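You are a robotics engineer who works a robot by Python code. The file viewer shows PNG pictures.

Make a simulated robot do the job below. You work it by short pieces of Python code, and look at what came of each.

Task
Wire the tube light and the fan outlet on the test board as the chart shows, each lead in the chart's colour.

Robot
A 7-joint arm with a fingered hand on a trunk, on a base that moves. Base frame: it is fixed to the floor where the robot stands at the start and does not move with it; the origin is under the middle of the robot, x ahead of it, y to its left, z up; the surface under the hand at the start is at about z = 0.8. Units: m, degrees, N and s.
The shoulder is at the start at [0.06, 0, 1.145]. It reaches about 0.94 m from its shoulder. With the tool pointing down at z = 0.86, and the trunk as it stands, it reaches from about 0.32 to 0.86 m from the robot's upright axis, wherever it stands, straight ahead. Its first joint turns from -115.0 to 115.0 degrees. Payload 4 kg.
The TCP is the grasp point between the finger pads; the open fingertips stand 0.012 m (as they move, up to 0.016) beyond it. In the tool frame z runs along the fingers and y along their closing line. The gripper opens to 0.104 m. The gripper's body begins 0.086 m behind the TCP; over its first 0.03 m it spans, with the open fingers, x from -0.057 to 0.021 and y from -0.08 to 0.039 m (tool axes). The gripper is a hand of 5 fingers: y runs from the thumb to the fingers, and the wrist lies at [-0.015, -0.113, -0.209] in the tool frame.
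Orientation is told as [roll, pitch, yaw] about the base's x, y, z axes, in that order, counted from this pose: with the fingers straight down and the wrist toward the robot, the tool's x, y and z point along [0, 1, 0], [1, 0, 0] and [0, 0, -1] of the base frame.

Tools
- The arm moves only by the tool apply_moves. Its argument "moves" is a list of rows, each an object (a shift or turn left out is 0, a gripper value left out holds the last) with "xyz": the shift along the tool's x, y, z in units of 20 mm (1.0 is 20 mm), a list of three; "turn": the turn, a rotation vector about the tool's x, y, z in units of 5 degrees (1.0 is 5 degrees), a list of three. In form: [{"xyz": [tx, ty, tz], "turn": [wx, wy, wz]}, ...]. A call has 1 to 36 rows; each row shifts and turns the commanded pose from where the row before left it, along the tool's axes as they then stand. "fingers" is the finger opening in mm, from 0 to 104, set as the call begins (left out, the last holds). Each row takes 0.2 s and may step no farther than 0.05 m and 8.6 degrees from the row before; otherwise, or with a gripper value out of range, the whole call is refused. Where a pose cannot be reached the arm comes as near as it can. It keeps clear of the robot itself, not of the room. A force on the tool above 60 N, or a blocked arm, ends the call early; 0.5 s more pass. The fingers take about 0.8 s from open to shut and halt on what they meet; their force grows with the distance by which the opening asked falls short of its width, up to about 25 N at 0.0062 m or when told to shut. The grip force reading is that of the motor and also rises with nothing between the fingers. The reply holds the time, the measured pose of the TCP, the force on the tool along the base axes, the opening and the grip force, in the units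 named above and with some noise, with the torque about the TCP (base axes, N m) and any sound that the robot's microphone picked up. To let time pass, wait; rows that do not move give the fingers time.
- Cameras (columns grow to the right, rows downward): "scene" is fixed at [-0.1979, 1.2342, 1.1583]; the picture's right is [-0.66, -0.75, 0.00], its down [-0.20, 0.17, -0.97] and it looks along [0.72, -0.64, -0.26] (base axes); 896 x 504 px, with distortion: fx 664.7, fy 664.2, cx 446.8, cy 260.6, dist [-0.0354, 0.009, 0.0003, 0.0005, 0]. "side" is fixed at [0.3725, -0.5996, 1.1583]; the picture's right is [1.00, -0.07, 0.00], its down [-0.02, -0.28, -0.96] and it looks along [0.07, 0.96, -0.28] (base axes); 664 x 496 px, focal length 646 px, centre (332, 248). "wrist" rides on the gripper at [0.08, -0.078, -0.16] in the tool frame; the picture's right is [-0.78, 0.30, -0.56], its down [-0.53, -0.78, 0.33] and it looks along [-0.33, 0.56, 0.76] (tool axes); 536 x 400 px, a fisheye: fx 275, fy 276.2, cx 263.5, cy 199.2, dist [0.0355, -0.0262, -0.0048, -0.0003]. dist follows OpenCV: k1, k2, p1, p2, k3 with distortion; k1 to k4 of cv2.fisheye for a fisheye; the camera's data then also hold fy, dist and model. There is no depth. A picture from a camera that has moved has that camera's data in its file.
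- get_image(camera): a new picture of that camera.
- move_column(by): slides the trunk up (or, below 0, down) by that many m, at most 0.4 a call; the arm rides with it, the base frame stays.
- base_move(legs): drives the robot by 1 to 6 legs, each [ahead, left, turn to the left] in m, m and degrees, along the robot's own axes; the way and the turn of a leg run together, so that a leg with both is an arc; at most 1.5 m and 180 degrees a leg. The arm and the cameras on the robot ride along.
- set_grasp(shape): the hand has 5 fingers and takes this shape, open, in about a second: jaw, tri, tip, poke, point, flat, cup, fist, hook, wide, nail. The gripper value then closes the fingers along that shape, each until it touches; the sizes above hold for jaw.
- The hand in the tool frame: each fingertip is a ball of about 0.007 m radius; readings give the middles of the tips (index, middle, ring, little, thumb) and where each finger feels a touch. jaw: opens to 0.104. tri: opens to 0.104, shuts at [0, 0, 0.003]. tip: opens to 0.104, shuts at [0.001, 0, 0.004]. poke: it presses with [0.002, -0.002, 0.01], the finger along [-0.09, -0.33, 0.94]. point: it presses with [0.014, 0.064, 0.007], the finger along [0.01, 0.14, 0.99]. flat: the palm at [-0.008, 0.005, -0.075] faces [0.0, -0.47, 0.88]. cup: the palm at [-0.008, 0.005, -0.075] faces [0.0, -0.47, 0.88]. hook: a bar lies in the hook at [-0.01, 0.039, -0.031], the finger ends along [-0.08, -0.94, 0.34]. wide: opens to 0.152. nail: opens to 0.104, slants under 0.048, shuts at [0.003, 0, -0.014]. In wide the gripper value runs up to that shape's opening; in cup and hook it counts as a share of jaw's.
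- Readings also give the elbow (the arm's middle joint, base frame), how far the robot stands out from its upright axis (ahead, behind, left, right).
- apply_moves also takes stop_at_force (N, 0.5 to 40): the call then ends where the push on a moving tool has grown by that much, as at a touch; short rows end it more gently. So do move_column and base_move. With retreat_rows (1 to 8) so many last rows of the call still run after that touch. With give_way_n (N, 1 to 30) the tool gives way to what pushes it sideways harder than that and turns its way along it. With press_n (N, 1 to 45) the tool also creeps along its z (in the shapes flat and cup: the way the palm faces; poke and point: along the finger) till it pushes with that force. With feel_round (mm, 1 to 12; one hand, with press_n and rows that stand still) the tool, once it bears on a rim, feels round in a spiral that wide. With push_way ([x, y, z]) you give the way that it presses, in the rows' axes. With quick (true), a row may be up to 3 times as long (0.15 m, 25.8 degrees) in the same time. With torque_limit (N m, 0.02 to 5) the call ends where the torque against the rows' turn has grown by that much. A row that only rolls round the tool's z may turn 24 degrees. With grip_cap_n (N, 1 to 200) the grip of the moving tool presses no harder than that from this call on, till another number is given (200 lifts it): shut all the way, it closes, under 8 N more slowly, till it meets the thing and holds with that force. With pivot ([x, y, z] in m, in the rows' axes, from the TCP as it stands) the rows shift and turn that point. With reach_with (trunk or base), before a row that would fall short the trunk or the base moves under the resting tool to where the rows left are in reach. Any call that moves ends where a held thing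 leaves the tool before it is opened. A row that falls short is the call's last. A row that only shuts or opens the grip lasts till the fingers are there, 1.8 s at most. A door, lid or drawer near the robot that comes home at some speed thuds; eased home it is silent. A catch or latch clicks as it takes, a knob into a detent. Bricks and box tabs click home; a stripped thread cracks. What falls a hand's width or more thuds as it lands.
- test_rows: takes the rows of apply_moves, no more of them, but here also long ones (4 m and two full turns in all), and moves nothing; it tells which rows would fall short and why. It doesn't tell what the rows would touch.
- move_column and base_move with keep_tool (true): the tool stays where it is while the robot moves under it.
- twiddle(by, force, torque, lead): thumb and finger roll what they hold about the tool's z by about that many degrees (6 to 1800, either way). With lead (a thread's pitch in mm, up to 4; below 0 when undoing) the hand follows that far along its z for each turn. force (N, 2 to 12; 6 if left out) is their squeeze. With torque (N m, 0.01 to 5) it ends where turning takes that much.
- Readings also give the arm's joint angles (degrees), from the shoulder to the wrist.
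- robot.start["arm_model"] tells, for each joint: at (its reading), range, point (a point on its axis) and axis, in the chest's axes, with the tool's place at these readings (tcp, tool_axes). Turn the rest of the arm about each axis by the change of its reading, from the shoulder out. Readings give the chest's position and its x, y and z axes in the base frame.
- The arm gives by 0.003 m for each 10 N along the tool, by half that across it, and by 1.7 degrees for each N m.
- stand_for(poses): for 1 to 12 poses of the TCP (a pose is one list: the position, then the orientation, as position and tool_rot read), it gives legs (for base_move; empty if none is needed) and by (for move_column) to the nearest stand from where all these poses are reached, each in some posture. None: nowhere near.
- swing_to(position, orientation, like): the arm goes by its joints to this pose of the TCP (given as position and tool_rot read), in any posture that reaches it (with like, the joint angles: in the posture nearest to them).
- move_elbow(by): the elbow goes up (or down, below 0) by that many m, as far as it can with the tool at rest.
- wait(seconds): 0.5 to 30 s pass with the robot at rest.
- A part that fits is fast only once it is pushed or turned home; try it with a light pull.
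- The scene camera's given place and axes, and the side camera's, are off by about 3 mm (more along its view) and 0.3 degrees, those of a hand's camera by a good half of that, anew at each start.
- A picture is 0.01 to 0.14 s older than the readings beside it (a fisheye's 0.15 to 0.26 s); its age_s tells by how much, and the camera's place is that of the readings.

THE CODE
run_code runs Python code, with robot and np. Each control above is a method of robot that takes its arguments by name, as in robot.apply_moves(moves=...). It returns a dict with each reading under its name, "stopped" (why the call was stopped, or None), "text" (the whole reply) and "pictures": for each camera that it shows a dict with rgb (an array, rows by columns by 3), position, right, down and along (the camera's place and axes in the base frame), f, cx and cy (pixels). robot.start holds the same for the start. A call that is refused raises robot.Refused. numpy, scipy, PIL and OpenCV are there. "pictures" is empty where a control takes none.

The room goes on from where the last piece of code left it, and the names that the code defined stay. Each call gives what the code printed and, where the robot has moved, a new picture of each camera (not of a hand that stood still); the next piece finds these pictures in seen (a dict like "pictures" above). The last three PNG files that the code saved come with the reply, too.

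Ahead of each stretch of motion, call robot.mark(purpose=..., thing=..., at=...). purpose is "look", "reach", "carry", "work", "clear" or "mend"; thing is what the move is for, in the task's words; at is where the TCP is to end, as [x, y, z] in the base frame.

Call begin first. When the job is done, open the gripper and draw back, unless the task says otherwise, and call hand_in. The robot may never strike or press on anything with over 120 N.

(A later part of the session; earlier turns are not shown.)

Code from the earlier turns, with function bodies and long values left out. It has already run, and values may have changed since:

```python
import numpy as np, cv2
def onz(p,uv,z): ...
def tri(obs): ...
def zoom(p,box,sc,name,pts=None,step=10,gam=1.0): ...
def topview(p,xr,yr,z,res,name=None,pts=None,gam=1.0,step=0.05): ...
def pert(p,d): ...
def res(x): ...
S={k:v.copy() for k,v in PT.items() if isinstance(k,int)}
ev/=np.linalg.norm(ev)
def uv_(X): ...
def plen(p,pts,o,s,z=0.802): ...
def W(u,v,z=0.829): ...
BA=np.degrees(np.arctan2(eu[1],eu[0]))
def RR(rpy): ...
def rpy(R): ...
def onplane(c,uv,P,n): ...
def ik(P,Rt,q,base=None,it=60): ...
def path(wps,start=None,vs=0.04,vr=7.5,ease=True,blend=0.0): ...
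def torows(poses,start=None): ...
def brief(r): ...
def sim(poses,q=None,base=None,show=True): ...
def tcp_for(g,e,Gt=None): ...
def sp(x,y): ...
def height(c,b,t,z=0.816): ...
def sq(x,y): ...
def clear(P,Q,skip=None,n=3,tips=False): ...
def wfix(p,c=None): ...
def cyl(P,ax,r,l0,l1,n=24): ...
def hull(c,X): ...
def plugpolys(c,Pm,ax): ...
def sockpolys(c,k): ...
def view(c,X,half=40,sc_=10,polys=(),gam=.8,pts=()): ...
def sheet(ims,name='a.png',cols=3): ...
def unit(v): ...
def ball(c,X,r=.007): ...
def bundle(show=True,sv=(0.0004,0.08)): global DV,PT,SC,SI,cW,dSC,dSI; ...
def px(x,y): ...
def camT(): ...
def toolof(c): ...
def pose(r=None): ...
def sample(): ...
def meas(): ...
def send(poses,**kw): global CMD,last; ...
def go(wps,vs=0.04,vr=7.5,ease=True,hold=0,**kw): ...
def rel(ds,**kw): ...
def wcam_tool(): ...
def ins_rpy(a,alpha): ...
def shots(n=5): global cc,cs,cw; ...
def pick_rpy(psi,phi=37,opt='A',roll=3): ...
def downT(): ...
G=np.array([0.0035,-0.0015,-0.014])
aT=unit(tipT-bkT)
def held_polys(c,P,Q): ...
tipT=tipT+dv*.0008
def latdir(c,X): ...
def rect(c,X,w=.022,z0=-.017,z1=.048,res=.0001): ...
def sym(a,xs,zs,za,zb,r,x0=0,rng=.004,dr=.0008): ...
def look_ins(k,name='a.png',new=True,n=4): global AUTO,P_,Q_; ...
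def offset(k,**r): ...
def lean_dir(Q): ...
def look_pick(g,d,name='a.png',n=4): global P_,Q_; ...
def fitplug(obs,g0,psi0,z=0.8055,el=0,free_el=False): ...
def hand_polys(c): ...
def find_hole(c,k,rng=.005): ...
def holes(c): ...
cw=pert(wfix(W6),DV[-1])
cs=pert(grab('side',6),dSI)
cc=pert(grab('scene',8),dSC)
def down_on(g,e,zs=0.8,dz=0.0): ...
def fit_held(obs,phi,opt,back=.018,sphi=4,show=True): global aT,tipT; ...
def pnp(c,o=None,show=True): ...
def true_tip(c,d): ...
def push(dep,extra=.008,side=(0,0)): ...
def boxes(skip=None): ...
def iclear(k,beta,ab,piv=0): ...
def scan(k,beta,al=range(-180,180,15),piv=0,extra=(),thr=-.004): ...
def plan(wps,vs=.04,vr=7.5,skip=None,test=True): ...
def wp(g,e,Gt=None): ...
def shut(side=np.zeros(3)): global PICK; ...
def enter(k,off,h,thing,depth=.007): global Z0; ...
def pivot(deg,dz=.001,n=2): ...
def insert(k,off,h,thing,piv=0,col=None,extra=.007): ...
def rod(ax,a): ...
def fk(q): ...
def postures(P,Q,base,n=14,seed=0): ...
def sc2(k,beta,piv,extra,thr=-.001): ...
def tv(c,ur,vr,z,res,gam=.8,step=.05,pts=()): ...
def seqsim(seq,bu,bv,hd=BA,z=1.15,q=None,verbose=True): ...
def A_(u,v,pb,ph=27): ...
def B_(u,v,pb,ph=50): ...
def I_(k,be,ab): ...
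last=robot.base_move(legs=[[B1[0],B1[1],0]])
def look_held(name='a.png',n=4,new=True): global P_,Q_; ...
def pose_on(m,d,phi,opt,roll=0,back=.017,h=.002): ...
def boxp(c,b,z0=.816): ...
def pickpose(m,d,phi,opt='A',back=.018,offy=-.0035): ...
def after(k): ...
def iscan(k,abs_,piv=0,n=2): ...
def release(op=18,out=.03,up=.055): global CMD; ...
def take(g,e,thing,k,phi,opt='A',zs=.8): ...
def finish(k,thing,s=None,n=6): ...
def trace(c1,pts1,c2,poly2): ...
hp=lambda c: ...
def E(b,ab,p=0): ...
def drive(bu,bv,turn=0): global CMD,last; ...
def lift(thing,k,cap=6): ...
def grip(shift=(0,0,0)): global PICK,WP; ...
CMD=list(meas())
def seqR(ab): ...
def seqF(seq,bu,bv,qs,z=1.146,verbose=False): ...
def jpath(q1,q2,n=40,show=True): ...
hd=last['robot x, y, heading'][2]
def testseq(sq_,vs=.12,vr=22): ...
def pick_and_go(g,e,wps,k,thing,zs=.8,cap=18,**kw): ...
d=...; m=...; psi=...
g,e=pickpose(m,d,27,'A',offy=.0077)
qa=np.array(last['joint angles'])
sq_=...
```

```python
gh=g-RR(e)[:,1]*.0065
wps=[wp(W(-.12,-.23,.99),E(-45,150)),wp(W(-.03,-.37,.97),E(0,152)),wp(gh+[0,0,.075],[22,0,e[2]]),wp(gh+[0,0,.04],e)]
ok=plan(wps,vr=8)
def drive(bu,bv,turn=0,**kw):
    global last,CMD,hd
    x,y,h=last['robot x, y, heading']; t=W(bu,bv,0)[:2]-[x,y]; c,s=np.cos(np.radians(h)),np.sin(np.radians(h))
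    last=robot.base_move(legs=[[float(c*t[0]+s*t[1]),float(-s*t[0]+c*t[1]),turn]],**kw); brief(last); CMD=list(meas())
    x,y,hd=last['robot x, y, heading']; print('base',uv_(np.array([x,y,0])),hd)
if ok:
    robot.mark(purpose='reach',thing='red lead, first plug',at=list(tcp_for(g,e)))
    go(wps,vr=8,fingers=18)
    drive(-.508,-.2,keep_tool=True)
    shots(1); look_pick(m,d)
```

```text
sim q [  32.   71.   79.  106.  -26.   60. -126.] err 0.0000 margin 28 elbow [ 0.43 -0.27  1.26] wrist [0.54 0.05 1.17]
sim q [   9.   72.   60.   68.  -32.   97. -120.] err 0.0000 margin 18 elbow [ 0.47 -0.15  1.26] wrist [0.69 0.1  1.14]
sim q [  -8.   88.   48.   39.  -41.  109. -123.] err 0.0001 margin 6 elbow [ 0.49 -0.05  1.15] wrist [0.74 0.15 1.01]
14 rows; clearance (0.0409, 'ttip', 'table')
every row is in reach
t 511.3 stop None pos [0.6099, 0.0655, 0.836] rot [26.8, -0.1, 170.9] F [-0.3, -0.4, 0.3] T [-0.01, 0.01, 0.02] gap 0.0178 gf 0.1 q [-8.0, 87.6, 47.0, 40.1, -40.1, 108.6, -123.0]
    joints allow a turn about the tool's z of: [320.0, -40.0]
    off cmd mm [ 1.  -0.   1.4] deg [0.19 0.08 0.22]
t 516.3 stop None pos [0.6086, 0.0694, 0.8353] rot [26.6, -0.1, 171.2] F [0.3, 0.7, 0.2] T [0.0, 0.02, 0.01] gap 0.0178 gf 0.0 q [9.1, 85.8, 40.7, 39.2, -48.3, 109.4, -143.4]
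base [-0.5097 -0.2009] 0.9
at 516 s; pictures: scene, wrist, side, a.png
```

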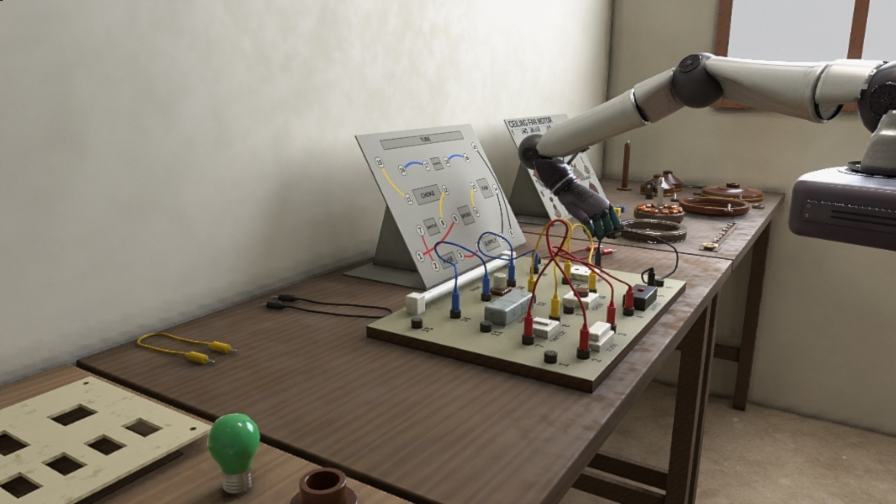

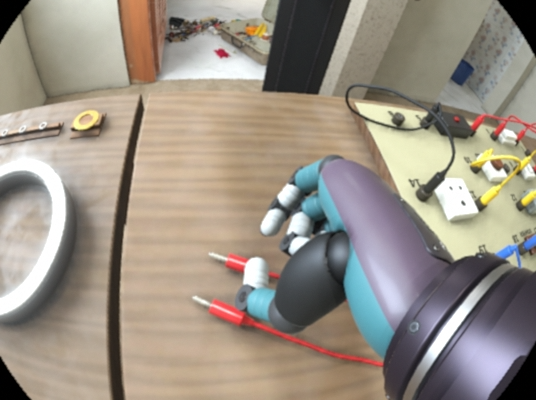

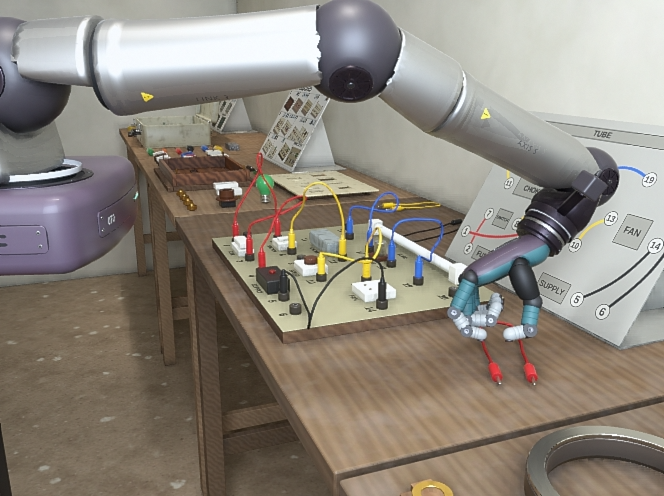

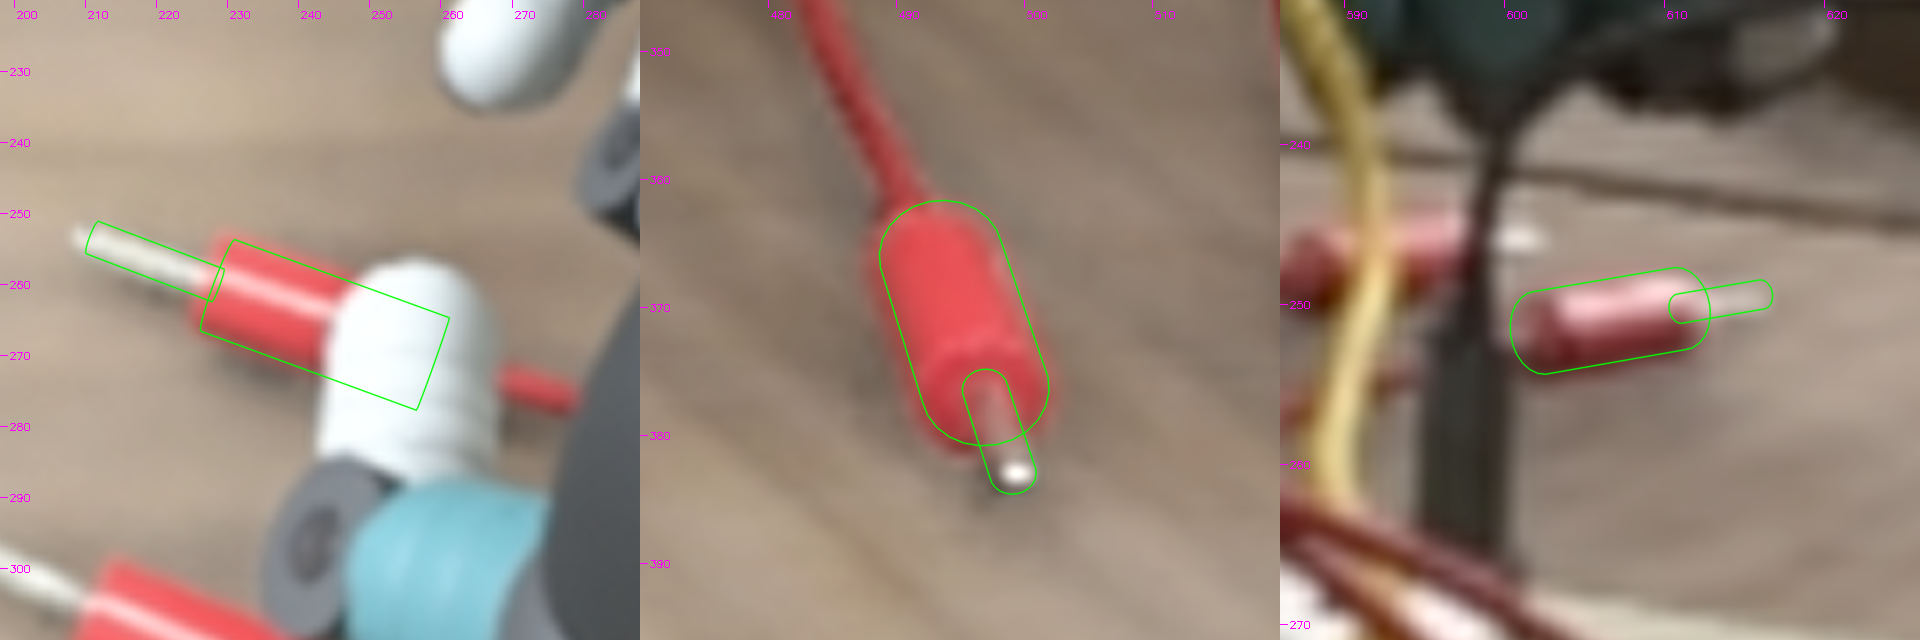

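```python
m,d,psi=fitplug([(cs,'t',(499.1,383.0)),(cs,'f',(497.3,377.3)),(cs,'b',(493.0,366.0)),(cw,'t',(208.6,252.8)),(cw,'f',(227.0,259.6))],m,psi)
g,e=pickpose(m,d,27,'A',offy=.0075); e[2]%=360; print(g,e); yv=RR(e)[:,1]
g2=np.r_[g[:2],.8088]
go([wp(g2-yv*.0063+[0,0,.02],e),wp(g2-yv*.0063+[0,0,.0075],e),wp(g2-yv*.001+[0,0,.002],e),wp(g2,e)],vs=.008)
shots(1); look_pick(m,d)
```

```text
mid [0.6104 0.061  0.8054] [ 0.0334 -0.415 ] psi -98.2 el 0.1 res [ 0.8  0.6 -0.5 -1.2  0.3  0.5  0.4 -0.2 -0.2 -0.6 -0.3  0.2]
[0.6037 0.067  0.8084] [27, 0, np.float64(171.82172541745177)]
t 518.4 stop None pos [0.6033, 0.0659, 0.7979] rot [27.1, 0.8, 171.7] F [-3.4, 0.6, 8.9] T [0.02, -0.42, 0.06] gap 0.0179 gf 0.0 q [9.1, 88.7, 39.2, 39.5, -49.1, 105.4, -143.1]
    touch: [-, -, -, -, [-0.0015, -0.0423, -0.0122]]
    joints allow a turn about the tool's z of: [240.0, -30.0]
    off cmd mm [2.2 0.7 2.8] deg [-0.19 -0.78 -0.16]
at 519 s; pictures: scene, wrist, side, a.png
```

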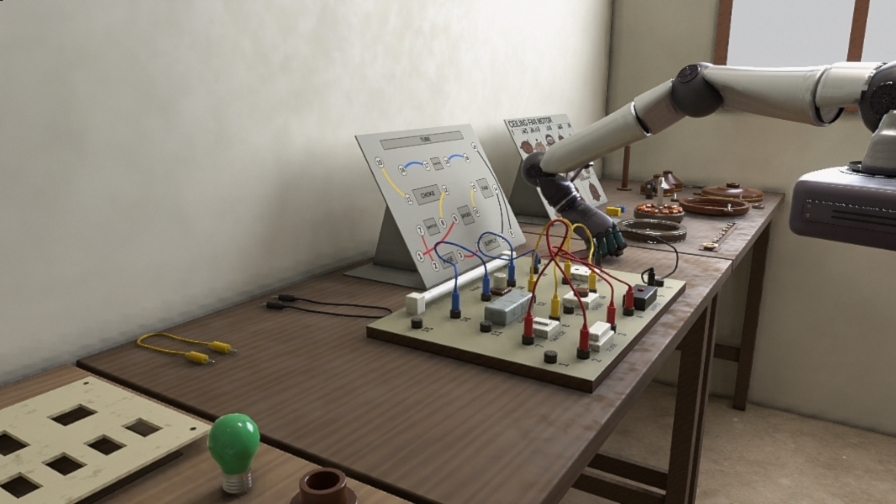

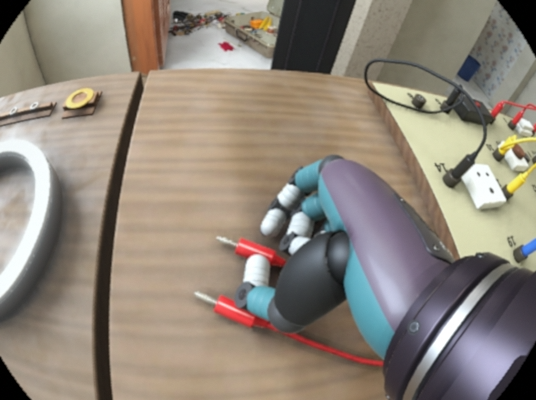

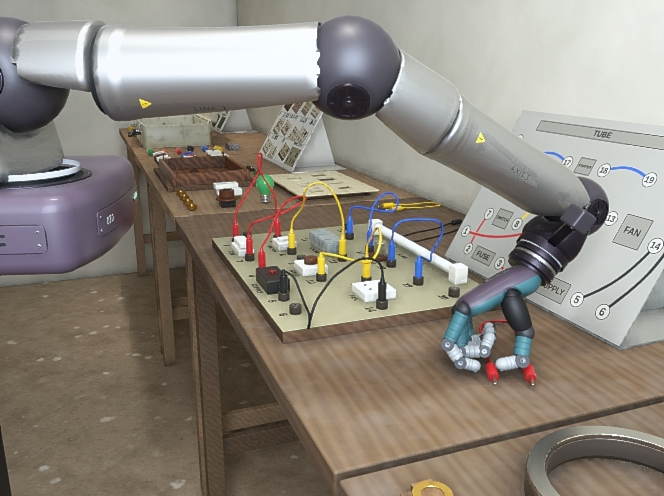

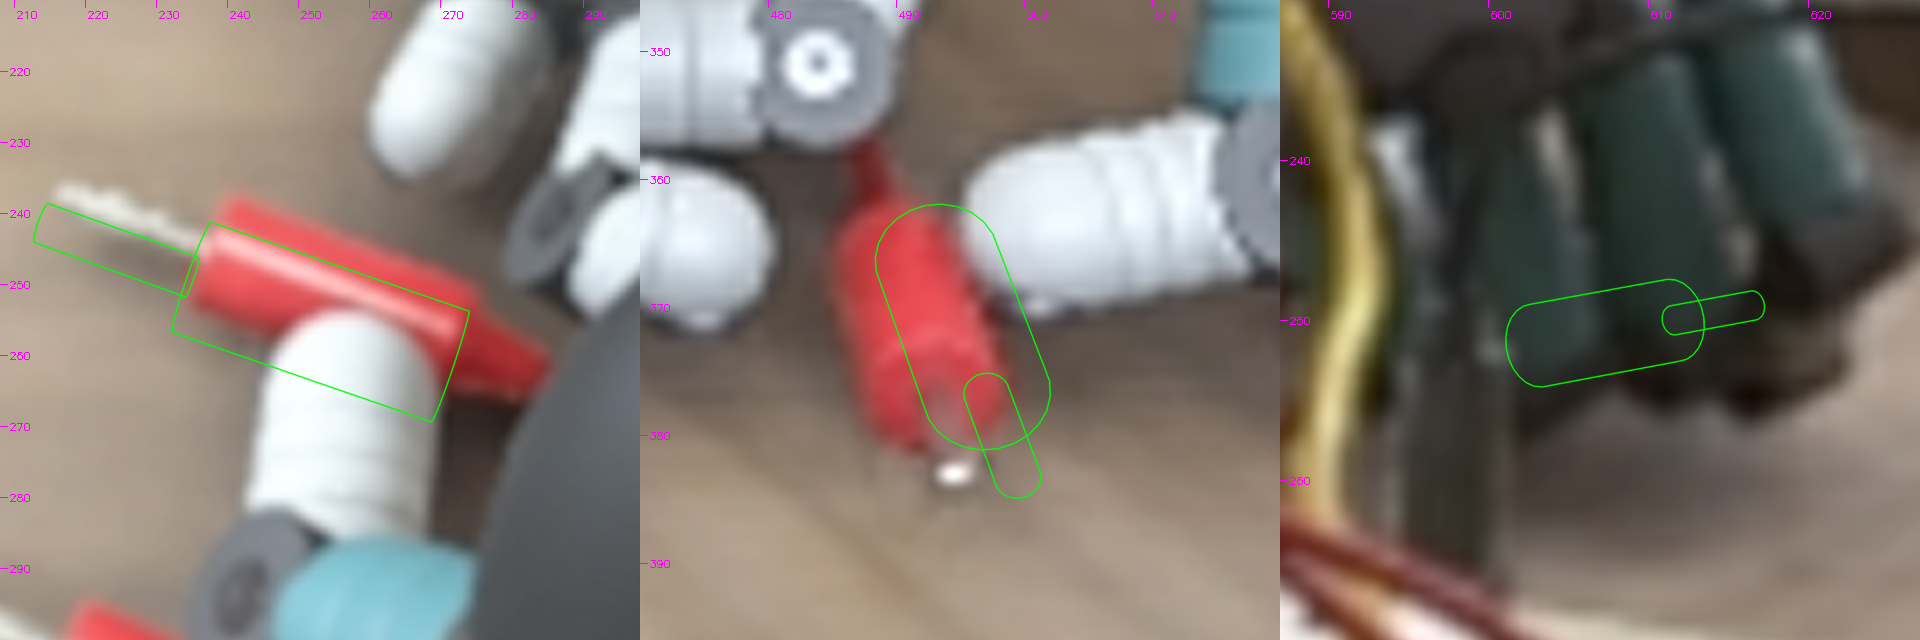

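```python
P,Q=meas()
send([(P+yv*.001+[0,0,.0005],RR(e)),(P+yv*.004,RR(e)),(P+yv*.0055+[0,0,-.0018],RR(e)),(P+yv*.0055+[0,0,-.0028],RR(e))])
shots(1); look_pick(m+yv*.008,d)
```

```text
t 520.3 stop None pos [0.5984, 0.0668, 0.7952] rot [27.1, 0.2, 171.7] F [0.3, -0.1, 0.0] T [0.01, 0.01, -0.01] gap 0.0187 gf 0.1 q [9.3, 88.7, 39.1, 40.5, -48.8, 105.2, -142.7]
    joints allow a turn about the tool's z of: [230.0, -40.0]
    off cmd mm [0.5 1.2 0. ] deg [-0.09 -0.15 -0.11]
at 520 s; pictures: scene, wrist, side, a.png
```

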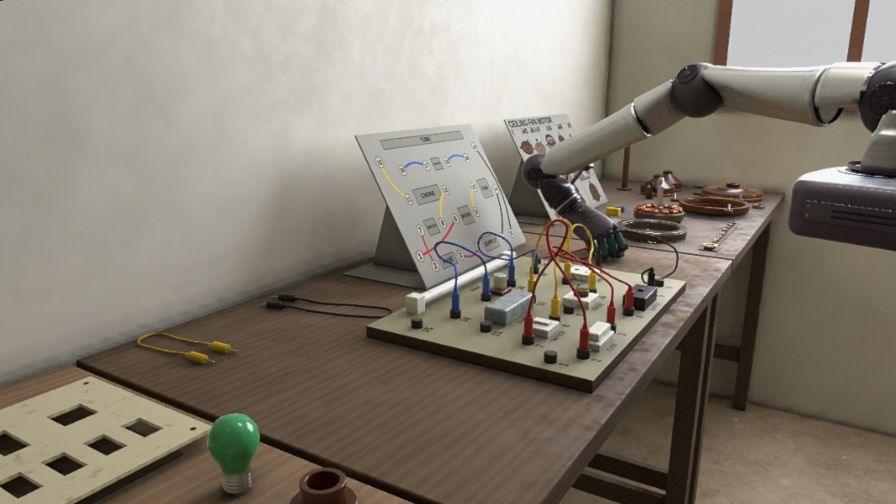

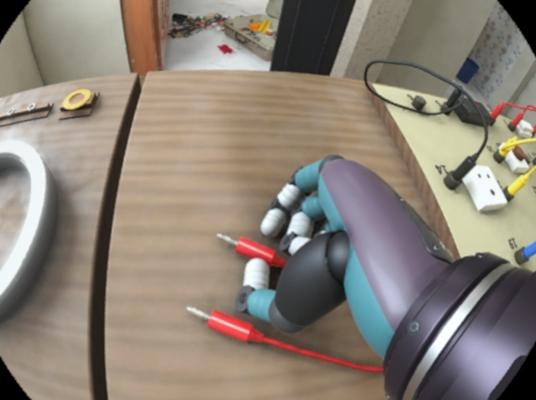

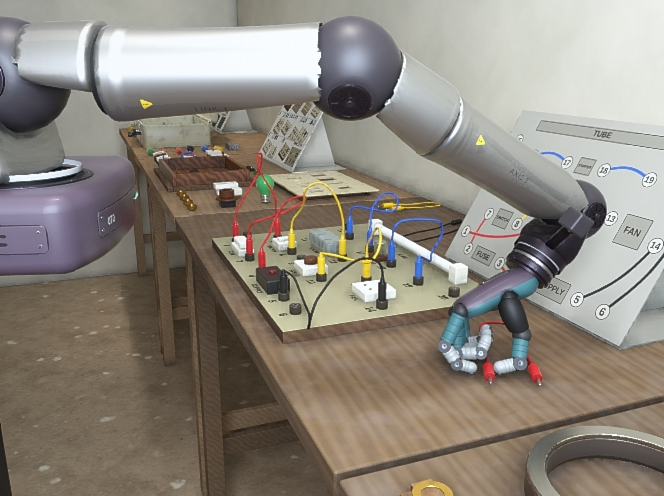

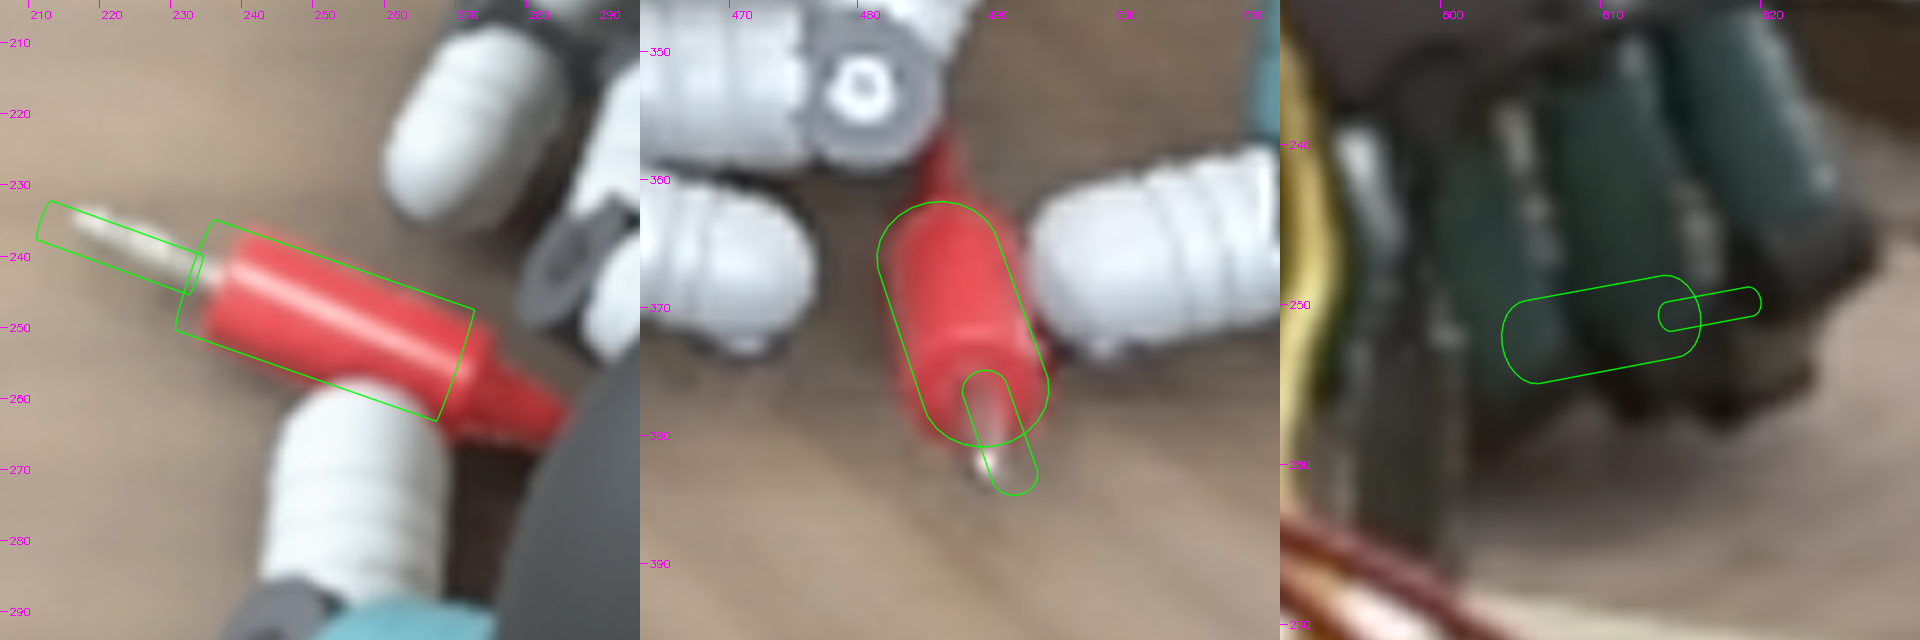

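```python
def pend(ps,L=.275,dt=.215,x0=None):
    from scipy.interpolate import CubicSpline
    from scipy.ndimage import gaussian_filter1d
    Gs=np.array([P+Q@(G-aT*.018) for P,Q in ps]); t=np.arange(len(Gs))*dt; tt=np.arange(0,t[-1]+1,.002)
    Pv=np.c_[[gaussian_filter1d(np.interp(tt,t,Gs[:,i]),40) for i in range(3)]].T
    x=np.array(x0,float); v=np.zeros(3); out=[]
    for p in Pv:
        v+=np.array([0,0,-9.81])*.002; xn=x+v*.002; r_=xn-p; n_=np.linalg.norm(r_)
        if n_>L: xn=p+r_*L/n_
        if xn[2]<.812: xn[2]=.812; xn[:2]=x[:2]+(xn[:2]-x[:2])*(.97 if n_>L else .5)
        v=(xn-x)/.002*.9996; x=xn; out.append(x.copy())
    out=np.array(out)
    for i in range(0,len(tt),215): print('t %.1f hand'%tt[i],np.round(uv_(Pv[i]),2),Pv[i][2].round(2),'plug',np.round(uv_(out[i]),2),out[i][2].round(2))
fit_held([],26,'A',back=.018,sphi=1,show=False); eI=ins_rpy(aT,14+BA); print(eI); iscan(1,[5,14,20])
wps=[wp(W(.035,-.405,.96),E(24,132)),wp(W(.06,-.41,1.13),E(18,98)),wp(W(.06,-.34,1.26),E(14,75)),wp(W(.055,-.15,1.315),E(12,52)),wp(W(.045,.13,1.315),E(12,28)),wp(W(0,.33,1.25),E(12,18)),wp(W(-.04,.40,1.11),E(10,14)),wp(W(-.115,.35,1.01),E(-18,14)),wp(W(-.13,.27,.935),E(-52,14)),wp(S[1]+[0,0,.03]+ev*.008,eI,tipT),wp(S[1]+[0,0,.010],eI,tipT)]
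st=(CMD[0]+[0,0,.035],CMD[1]); ps=path(wps,start=st,vs=.042)
pend([st]+ps,x0=W(.08,-.43,.812))
print(plan(wps,vs=.042,skip=1)); testseq([('w%d'%i,w_[0]+RR(w_[1])@G,w_[1]) for i,w_ in enumerate(wps)])
```

```text
[-64.     0.    30.81]
5 [-64.    0.   21.8] [(0.0192, 'ttip', 'board'), (0.0204, 'cam', 'table')] early [(0.0248, 'ttip-thIP0', 'p2')]
14 [-64.    0.   30.8] [(0.0192, 'ttip', 'board'), (0.0193, 'thIP', 'p2')] early [(0.0193, 'thIP', 'p2')]
20 [-64.    0.   36.8] [(0.0155, 'thIP', 'p2'), (0.0192, 'ttip', 'board')] early [(0.0155, 'thIP', 'p2')]
t 0.0 hand [ 0.03 -0.39] 0.85 plug [ 0.08 -0.43] 0.81
t 0.4 hand [ 0.04 -0.39] 0.9 plug [ 0.08 -0.43] 0.81
t 0.9 hand [ 0.05 -0.39] 0.97 plug [ 0.08 -0.43] 0.81
t 1.3 hand [ 0.07 -0.4 ] 1.05 plug [ 0.08 -0.43] 0.81
t 1.7 hand [ 0.08 -0.41] 1.12 plug [ 0.08 -0.41] 0.85
t 2.1 hand [ 0.08 -0.39] 1.2 plug [ 0.08 -0.38] 0.92
t 2.6 hand [ 0.08 -0.34] 1.26 plug [ 0.08 -0.37] 0.99
t 3.0 hand [ 0.07 -0.27] 1.3 plug [ 0.07 -0.26] 1.02
t 3.4 hand [ 0.07 -0.19] 1.32 plug [ 0.07 -0.21] 1.04
t 3.9 hand [ 0.07 -0.11] 1.32 plug [ 0.06 -0.11] 1.04
t 4.3 hand [ 0.06 -0.03] 1.32 plug [ 0.06 -0.03] 1.04
t 4.7 hand [0.06 0.05] 1.32 plug [0.06 0.03] 1.04
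t 5.2 hand [0.05 0.13] 1.32 plug [0.05 0.14] 1.04
t 5.6 hand [0.04 0.21] 1.3 plug [0.04 0.2 ] 1.03
t 6.0 hand [0.02 0.28] 1.27 plug [0.02 0.29] 1.0
t 6.5 hand [-0.01  0.34] 1.22 plug [-0.01  0.35] 0.94
t 6.9 hand [-0.02  0.37] 1.15 plug [-0.02  0.37] 0.87
t 7.3 hand [-0.06  0.38] 1.08 plug [-0.05  0.4 ] 0.81
t 7.7 hand [-0.1   0.35] 1.04 plug [-0.05  0.4 ] 0.81
t 8.2 hand [-0.12  0.32] 1.01 plug [-0.05  0.4 ] 0.81
t 8.6 hand [-0.13  0.29] 0.98 plug [-0.05  0.4 ] 0.81
t 9.0 hand [-0.12  0.26] 0.94 plug [-0.05  0.4 ] 0.81
t 9.5 hand [-0.11  0.22] 0.9 plug [-0.05  0.4 ] 0.81
t 9.9 hand [-0.1   0.22] 0.89 plug [-0.05  0.4 ] 0.81
t 10.3 hand [-0.1   0.22] 0.89 plug [-0.05  0.4 ] 0.81
sim q [ 21.  35.  44.  51.  14.  93. -56.] err 0.0835 margin 0 elbow [0.28 0.04 1.42] wrist [0.62 0.11 1.49]
sim q [-63.  46.  19.  41. -33.  61.  51.] err 0.0000 margin 28 elbow [0.2  0.34 1.38] wrist [0.29 0.67 1.41]
sim q [-89.  79.  -5.  52. -59.  87.  60.] err 0.0001 margin 21 elbow [0.09 0.45 1.2 ] wrist [0.11 0.71 0.97]
45 rows; clearance (0.0207, 'thIP', 'p2')
would fall short: row 5, 6, 7, 8, 9 (row 5: joint 6 at its end (1 is at the shoulder); short by 0.015 m and 3.0 degrees; another posture of the arm reaches the last pose; with reach_with the robot looks for a place from which the rows are in reach)
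False
[('w0', 2), ('w1', 4), ('w2', 6), ('w3', 8), ('w4', 11), ('w5', 13), ('w6', 15), ('w7', 17), ('w8', 19), ('w9', 20), ('w10', 21)]
would fall short: row 3, 4, 5, 6 (row 3: joint 6 at its end (1 is at the shoulder); short by 0.065 m and 14.0 degrees; another posture of the arm reaches the last pose; with reach_with the robot looks for a place from which the rows are in reach)
at 520 s; pictures: scene, wrist, side
```

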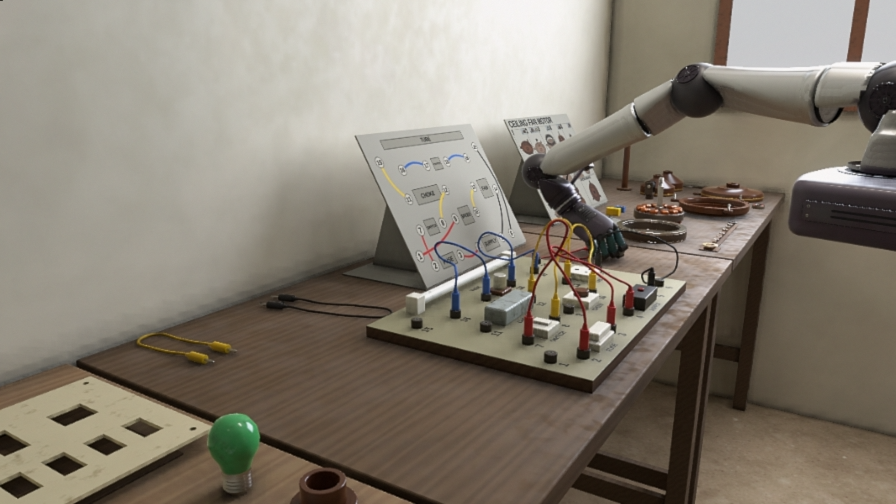

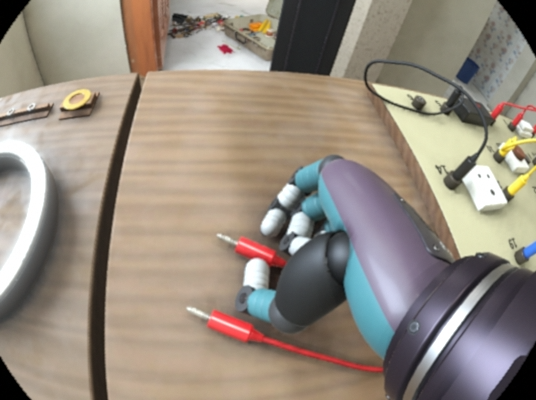

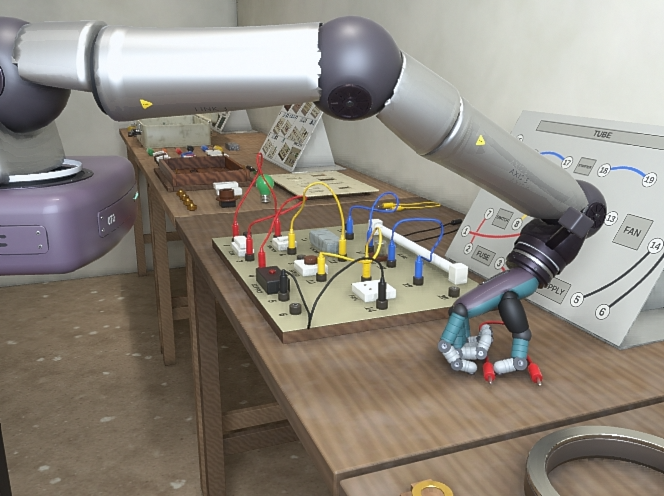

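```python
wps=[wp(W(.015,-.40,.93),E(12,126)),wp(W(.04,-.41,1.12),E(0,75)),wp(W(.05,-.34,1.255),E(2,48,-6)),wp(W(.055,-.15,1.31),E(8,32,-8)),wp(W(.045,.13,1.31),E(12,20,-6)),wp(W(0,.33,1.245),E(12,16,-3)),wp(W(-.04,.40,1.11),E(10,14)),wp(W(-.115,.35,1.01),E(-18,13)),wp(W(-.13,.27,.935),E(-52,13)),wp(S[1]+[0,0,.03]+ev*.008,eI,tipT),wp(S[1]+[0,0,.010],eI,tipT)]
print(plan(wps,vs=.044,skip=1)); testseq([('w%d'%i,w_[0]+RR(w_[1])@G,w_[1]) for i,w_ in enumerate(wps)],vs=.06,vr=11)
ps=path(wps,start=st,vs=.044); pend([st]+ps,x0=W(.08,-.43,.812))
```

```text
sim q [ 49.  35.  63.  70.   7.  71. -62.] err 0.0000 margin 9 elbow [ 0.22 -0.04  1.43] wrist [0.57 0.01 1.44]
sim q [-54.  43.  33.  46. -45.  60.  54.] err 0.0001 margin 34 elbow [0.23 0.3  1.4 ] wrist [0.3  0.64 1.43]
sim q [-84.  79.   7.  52. -70.  91.  62.] err 0.0001 margin 22 elbow [0.12 0.45 1.2 ] wrist [0.11 0.71 0.97]
48 rows; clearance (0.0207, 'thIP', 'p2')
every row is in reach
True
[('w0', 3), ('w1', 8), ('w2', 11), ('w3', 15), ('w4', 20), ('w5', 24), ('w6', 27), ('w7', 30), ('w8', 34), ('w9', 36), ('w10', 37)]
every row is in reach
t 0.0 hand [ 0.03 -0.39] 0.85 plug [ 0.08 -0.43] 0.81
t 0.4 hand [ 0.03 -0.39] 0.87 plug [ 0.08 -0.43] 0.81
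t 0.9 hand [ 0.03 -0.39] 0.91 plug [ 0.08 -0.43] 0.81
t 1.3 hand [ 0.03 -0.39] 0.96 plug [ 0.08 -0.43] 0.81
t 1.7 hand [ 0.04 -0.4 ] 1.01 plug [ 0.08 -0.43] 0.81
t 2.1 hand [ 0.05 -0.41] 1.06 plug [ 0.08 -0.43] 0.81
t 2.6 hand [ 0.06 -0.41] 1.12 plug [ 0.05 -0.41] 0.85
t 3.0 hand [ 0.06 -0.4 ] 1.2 plug [ 0.05 -0.4 ] 0.92
t 3.4 hand [ 0.06 -0.35] 1.26 plug [ 0.08 -0.36] 0.99
t 3.9 hand [ 0.06 -0.27] 1.3 plug [ 0.05 -0.26] 1.02
t 4.3 hand [ 0.06 -0.19] 1.31 plug [ 0.08 -0.2 ] 1.04
t 4.7 hand [ 0.06 -0.11] 1.32 plug [ 0.06 -0.1 ] 1.04
t 5.2 hand [ 0.06 -0.02] 1.31 plug [ 0.06 -0.02] 1.04
t 5.6 hand [0.06 0.06] 1.31 plug [0.07 0.06] 1.04
t 6.0 hand [0.05 0.15] 1.31 plug [0.03 0.16] 1.04
t 6.5 hand [0.03 0.23] 1.29 plug [0.04 0.22] 1.02
t 6.9 hand [0.01 0.31] 1.25 plug [0.   0.31] 0.98
t 7.3 hand [-0.01  0.36] 1.19 plug [-0.02  0.36] 0.91
t 7.7 hand [-0.04  0.38] 1.11 plug [-0.03  0.38] 0.84
t 8.2 hand [-0.08  0.37] 1.06 plug [-0.05  0.39] 0.81
t 8.6 hand [-0.11  0.34] 1.02 plug [-0.05  0.39] 0.81
t 9.0 hand [-0.12  0.31] 0.99 plug [-0.05  0.39] 0.81
t 9.5 hand [-0.13  0.28] 0.96 plug [-0.05  0.39] 0.81
t 9.9 hand [-0.11  0.24] 0.92 plug [-0.05  0.39] 0.81
t 10.3 hand [-0.1   0.22] 0.89 plug [-0.05  0.39] 0.81
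t 10.8 hand [-0.1   0.22] 0.89 plug [-0.05  0.39] 0.81
t 11.2 hand [-0.1   0.22] 0.89 plug [-0.05  0.39] 0.81
at 520 s; pictures: scene, wrist, side
```

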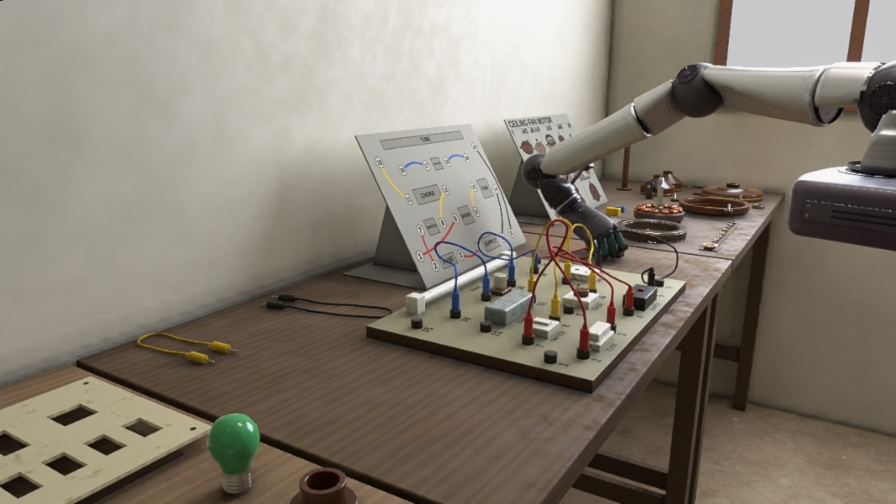

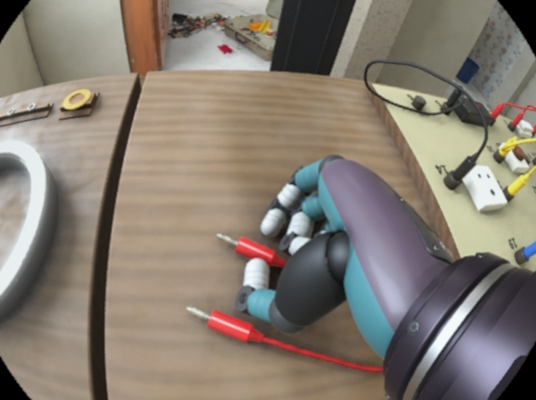

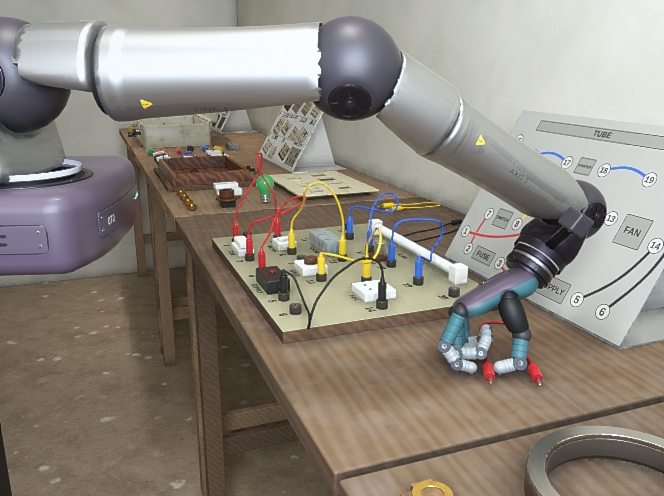

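```python
wA=wps[:6]+[wp(W(-.045,.39,1.10),E(10,14))]; wB=wps[7:]
for vs_,vr_ in ((.044,7.5),(.046,7.8),(.048,8.0),(.049,8.3)):
    n_=len(path(wA,start=st,vs=vs_,vr=vr_)); print(vs_,n_)
    if n_<=36: break
def maxstep(ps,st):
    r_=torows(ps,start=st); return max(np.linalg.norm(x['xyz']) for x in r_)*.02,max(np.linalg.norm(x['turn']) for x in r_)*5
print(maxstep(path(wA,start=st,vs=vs_,vr=vr_),st))
if n_<=36 and maxstep(path(wA,start=st,vs=vs_,vr=vr_),st)[1]<8.5:
    grip()
    if last['finger_gap']>.004:
        lift('red lead, first plug',1,cap=18)
        if last['finger_gap']>.003:
            go(wA,vs=vs_,vr=vr_)
            if last['finger_gap']>.002 and not last['stopped']:
                go(wB,vs=.04); shots(1); look_ins(1,n=2)
```

```text
0.044 37
0.046 35
(np.float64(0.045831117407322194), np.float64(7.77073272480684))
t 521.2 stop None pos [0.5991, 0.0675, 0.793] rot [27.1, 0.2, 171.7] F [0.6, -1.5, 3.4] T [0.0, 0.0, 0.01] gap 0.0187 gf 0.0 q [9.2, 88.9, 39.1, 40.2, -48.8, 105.2, -142.8]
    mean force: [0.33, -0.21, 1.51]
    touch: [[-0.0029, 0.0189, -0.0083], -, -, -, [-0.0019, -0.019, -0.008]]
    joints allow a turn about the tool's z of: [230.0, -40.0]
t 522.9 stop None pos [0.5976, 0.0673, 0.7938] rot [27.1, 0.1, 171.6] F [-0.6, -0.8, 3.1] T [0.01, 0.05, 0.02] gap 0.0085 gf 2.6 q [9.1, 89.0, 39.0, 40.0, -48.8, 105.3, -142.9]
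    mean force: [0.3, -0.01, 2.56]
    touch: [[0.0, 0.0085, -0.0103], -, -, -, [0.0023, -0.0072, -0.014]]
    joints allow a turn about the tool's z of: [230.0, -40.0]
G at pick [0.6008 0.0692 0.8081] [0.0041, 0.0107, -0.0146] [0.0033, -0.0131, -0.0154]
t 524.0 stop None pos [0.5988, 0.067, 0.811] rot [27.0, 0.2, 171.7] F [-0.1, 0.9, -0.4] T [-0.01, 0.0, -0.01] gap 0.0075 gf 3.4 q [9.7, 86.6, 39.2, 42.2, -48.1, 105.9, -142.3]
    touch: [[0.0027, 0.004, -0.013], -, -, -, [0.0021, -0.0076, -0.0139]]
    joints allow a turn about the tool's z of: [250.0, -40.0]
    off cmd mm [ 0.9  0.2 -2. ] deg [ 0.08 -0.15  0.06]
t 525.1 stop None pos [0.5994, 0.0649, 0.8265] rot [27.1, 0.1, 171.7] F [-0.3, -0.4, -0.8] T [0.0, 0.0, 0.02] gap 0.0054 gf 8.4 q [10.2, 84.7, 39.4, 43.6, -47.6, 106.7, -142.1]
    touch: [[0.003, 0.0035, -0.0127], -, -, -, [0.0015, -0.0072, -0.0127]]
    joints allow a turn about the tool's z of: [350.0, -40.0]
    off cmd mm [ 0.4 -1.3 -1.2] deg [-0.03  0.04  0.02]
t 532.7 stop None pos [0.3017, 0.8089, 1.086] rot [10.3, 0.2, 30.6] F [0.3, -0.2, 0.7] T [0.03, -0.01, 0.0] gap 0.0057 gf 7.7 q [-64.8, 52.7, 25.4, 51.6, -51.1, 53.0, 71.3]
    touch: [[0.0038, 0.0038, -0.0118], -, -, -, [0.0035, -0.0069, -0.0127]]
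    joints allow a turn about the tool's z of: [30.0, -100.0]
    off cmd mm [-2.2  0.4  0.1] deg [ 0.08  0.27 -0.18]
t 535.9 stop None pos [0.3016, 0.6182, 0.8664] rot [-63.9, 0.1, 31.1] F [0.8, -0.2, -0.8] T [0.02, 0.02, 0.01] gap 0.0055 gf 7.8 q [-84.9, 79.4, 5.0, 52.8, -68.3, 90.0, 62.2]
    touch: [[0.0034, 0.0037, -0.0118], -, -, -, [0.0037, -0.0071, -0.0127]]
    joints allow a turn about the tool's z of: [40.0, -110.0]
    off cmd mm [-1.   1.5 -2.4] deg [0.04 0.05 0.28]
w socket 0.4  body -1.6 (pred -0.6)  pin -2.3 (pred -0.6) l [-0.58 -0.82]
s socket 3.8  body 0.6 (pred -1.1)  pin 0.6 (pred -1.1) l [1.   0.06]
c socket 0.1  body -1.6 (pred -0.1)  pin -1.9 (pred -0.1) l [-0.78 -0.63]
pred tip-socket mm [-1.2  1.5  7.6] axis [-0.001  0.001 -1.   ]
at 537 s; pictures: scene, wrist, side, a.png
```

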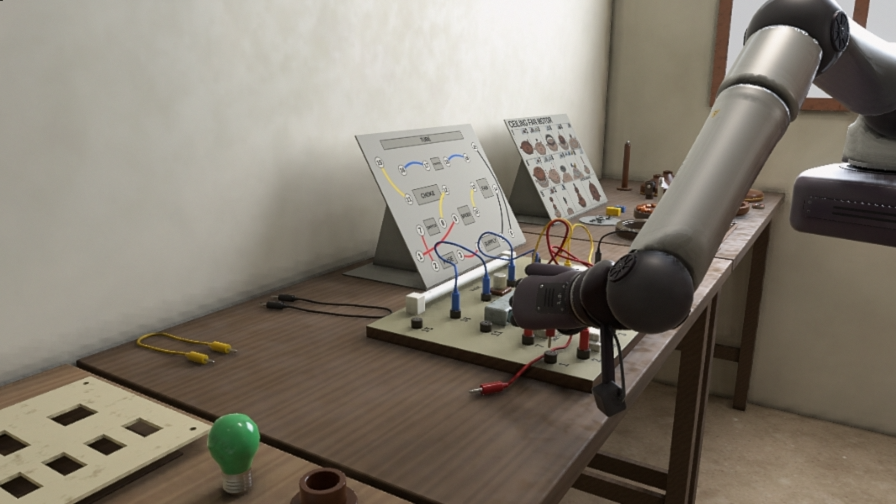

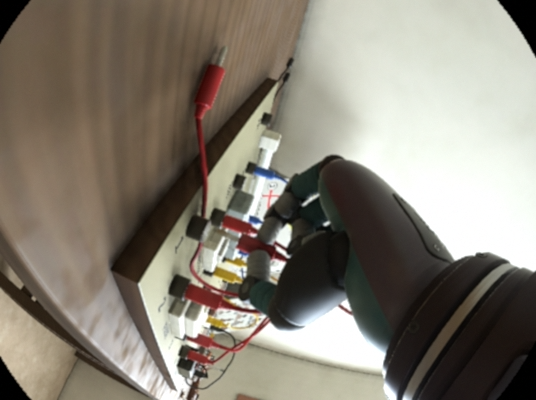

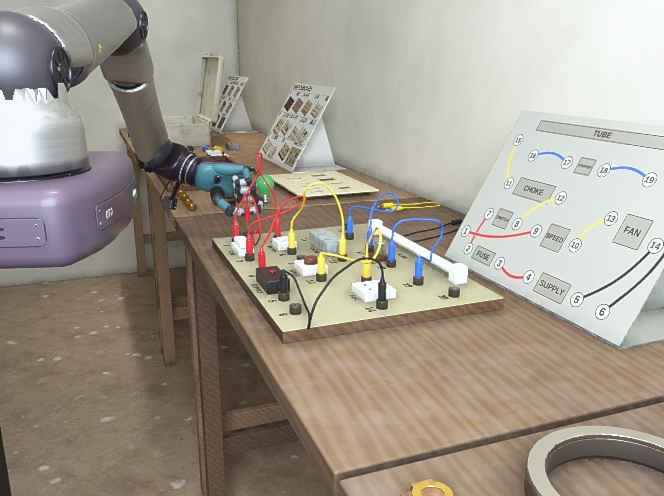

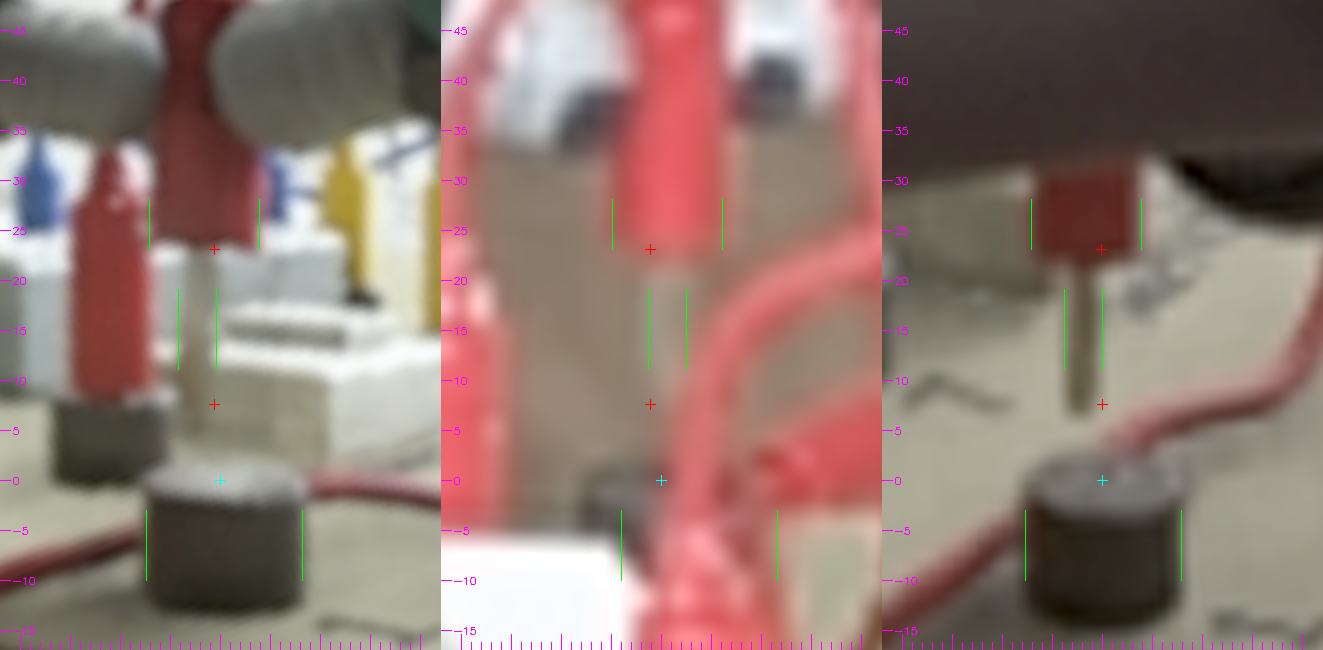

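```python
off=offset(1,w=-2.7,s=.6,c=-2.4)
ok=insert(1,off,.0075,'red plug into socket 1',extra=.008)
after(1)
```

```text
offset mm [0.41 3.  ] resid [ 0.01 -0.    0.08  0.24  0.22]
t 538.8 stop None pos [0.3019, 0.6148, 0.8547] rot [-63.9, 0.0, 31.1] F [0.0, 0.2, 2.3] T [0.06, 0.03, 0.0] gap 0.0058 gf 18.0 q [-85.0, 80.7, 4.8, 52.6, -68.2, 89.4, 63.3]
    touch: [[0.0036, 0.0037, -0.011], -, -, -, [0.0026, -0.0071, -0.0112]]
    joints allow a turn about the tool's z of: [40.0, -110.0]
    off cmd mm [-0.3  0.2  1.3] deg [0.12 0.02 0.09]
depth mm 4.6
t 541.1 stop None pos [0.3014, 0.6157, 0.8417] rot [-63.8, -0.3, 31.1] F [-0.8, 0.8, 13.2] T [0.1, 0.08, 0.01] gap 0.0054 gf 25.3 q [-85.2, 82.9, 4.6, 50.6, -68.2, 89.2, 63.6]
    touch: [[0.0032, 0.0041, -0.0103], -, -, -, [0.003, -0.0066, -0.0122]]
    joints allow a turn about the tool's z of: [40.0, -110.0]
    heard: snap
    off cmd mm [-0.7  0.9  6.4] deg [ 0.32 -0.19  0.14]
depth mm 17.3
SNAP
: 0.0054
grasp_force: 25.3
shape: nail
fingertips: [[0.005, 0.0079, -0.0136], [-0.0078, -0.0021, -0.0587], [-0.0256, -0.0035, -0.0664], [-0.037, -0.0047, -0.0698], [0.0019, -0.011, -0.0147]]
touch: [[0.0032, 0.0041, -0.0103], -, -, -, [0.003, -0.0066, -0.0122]]
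at 541 s; pictures: scene, wrist, side, a.png
```

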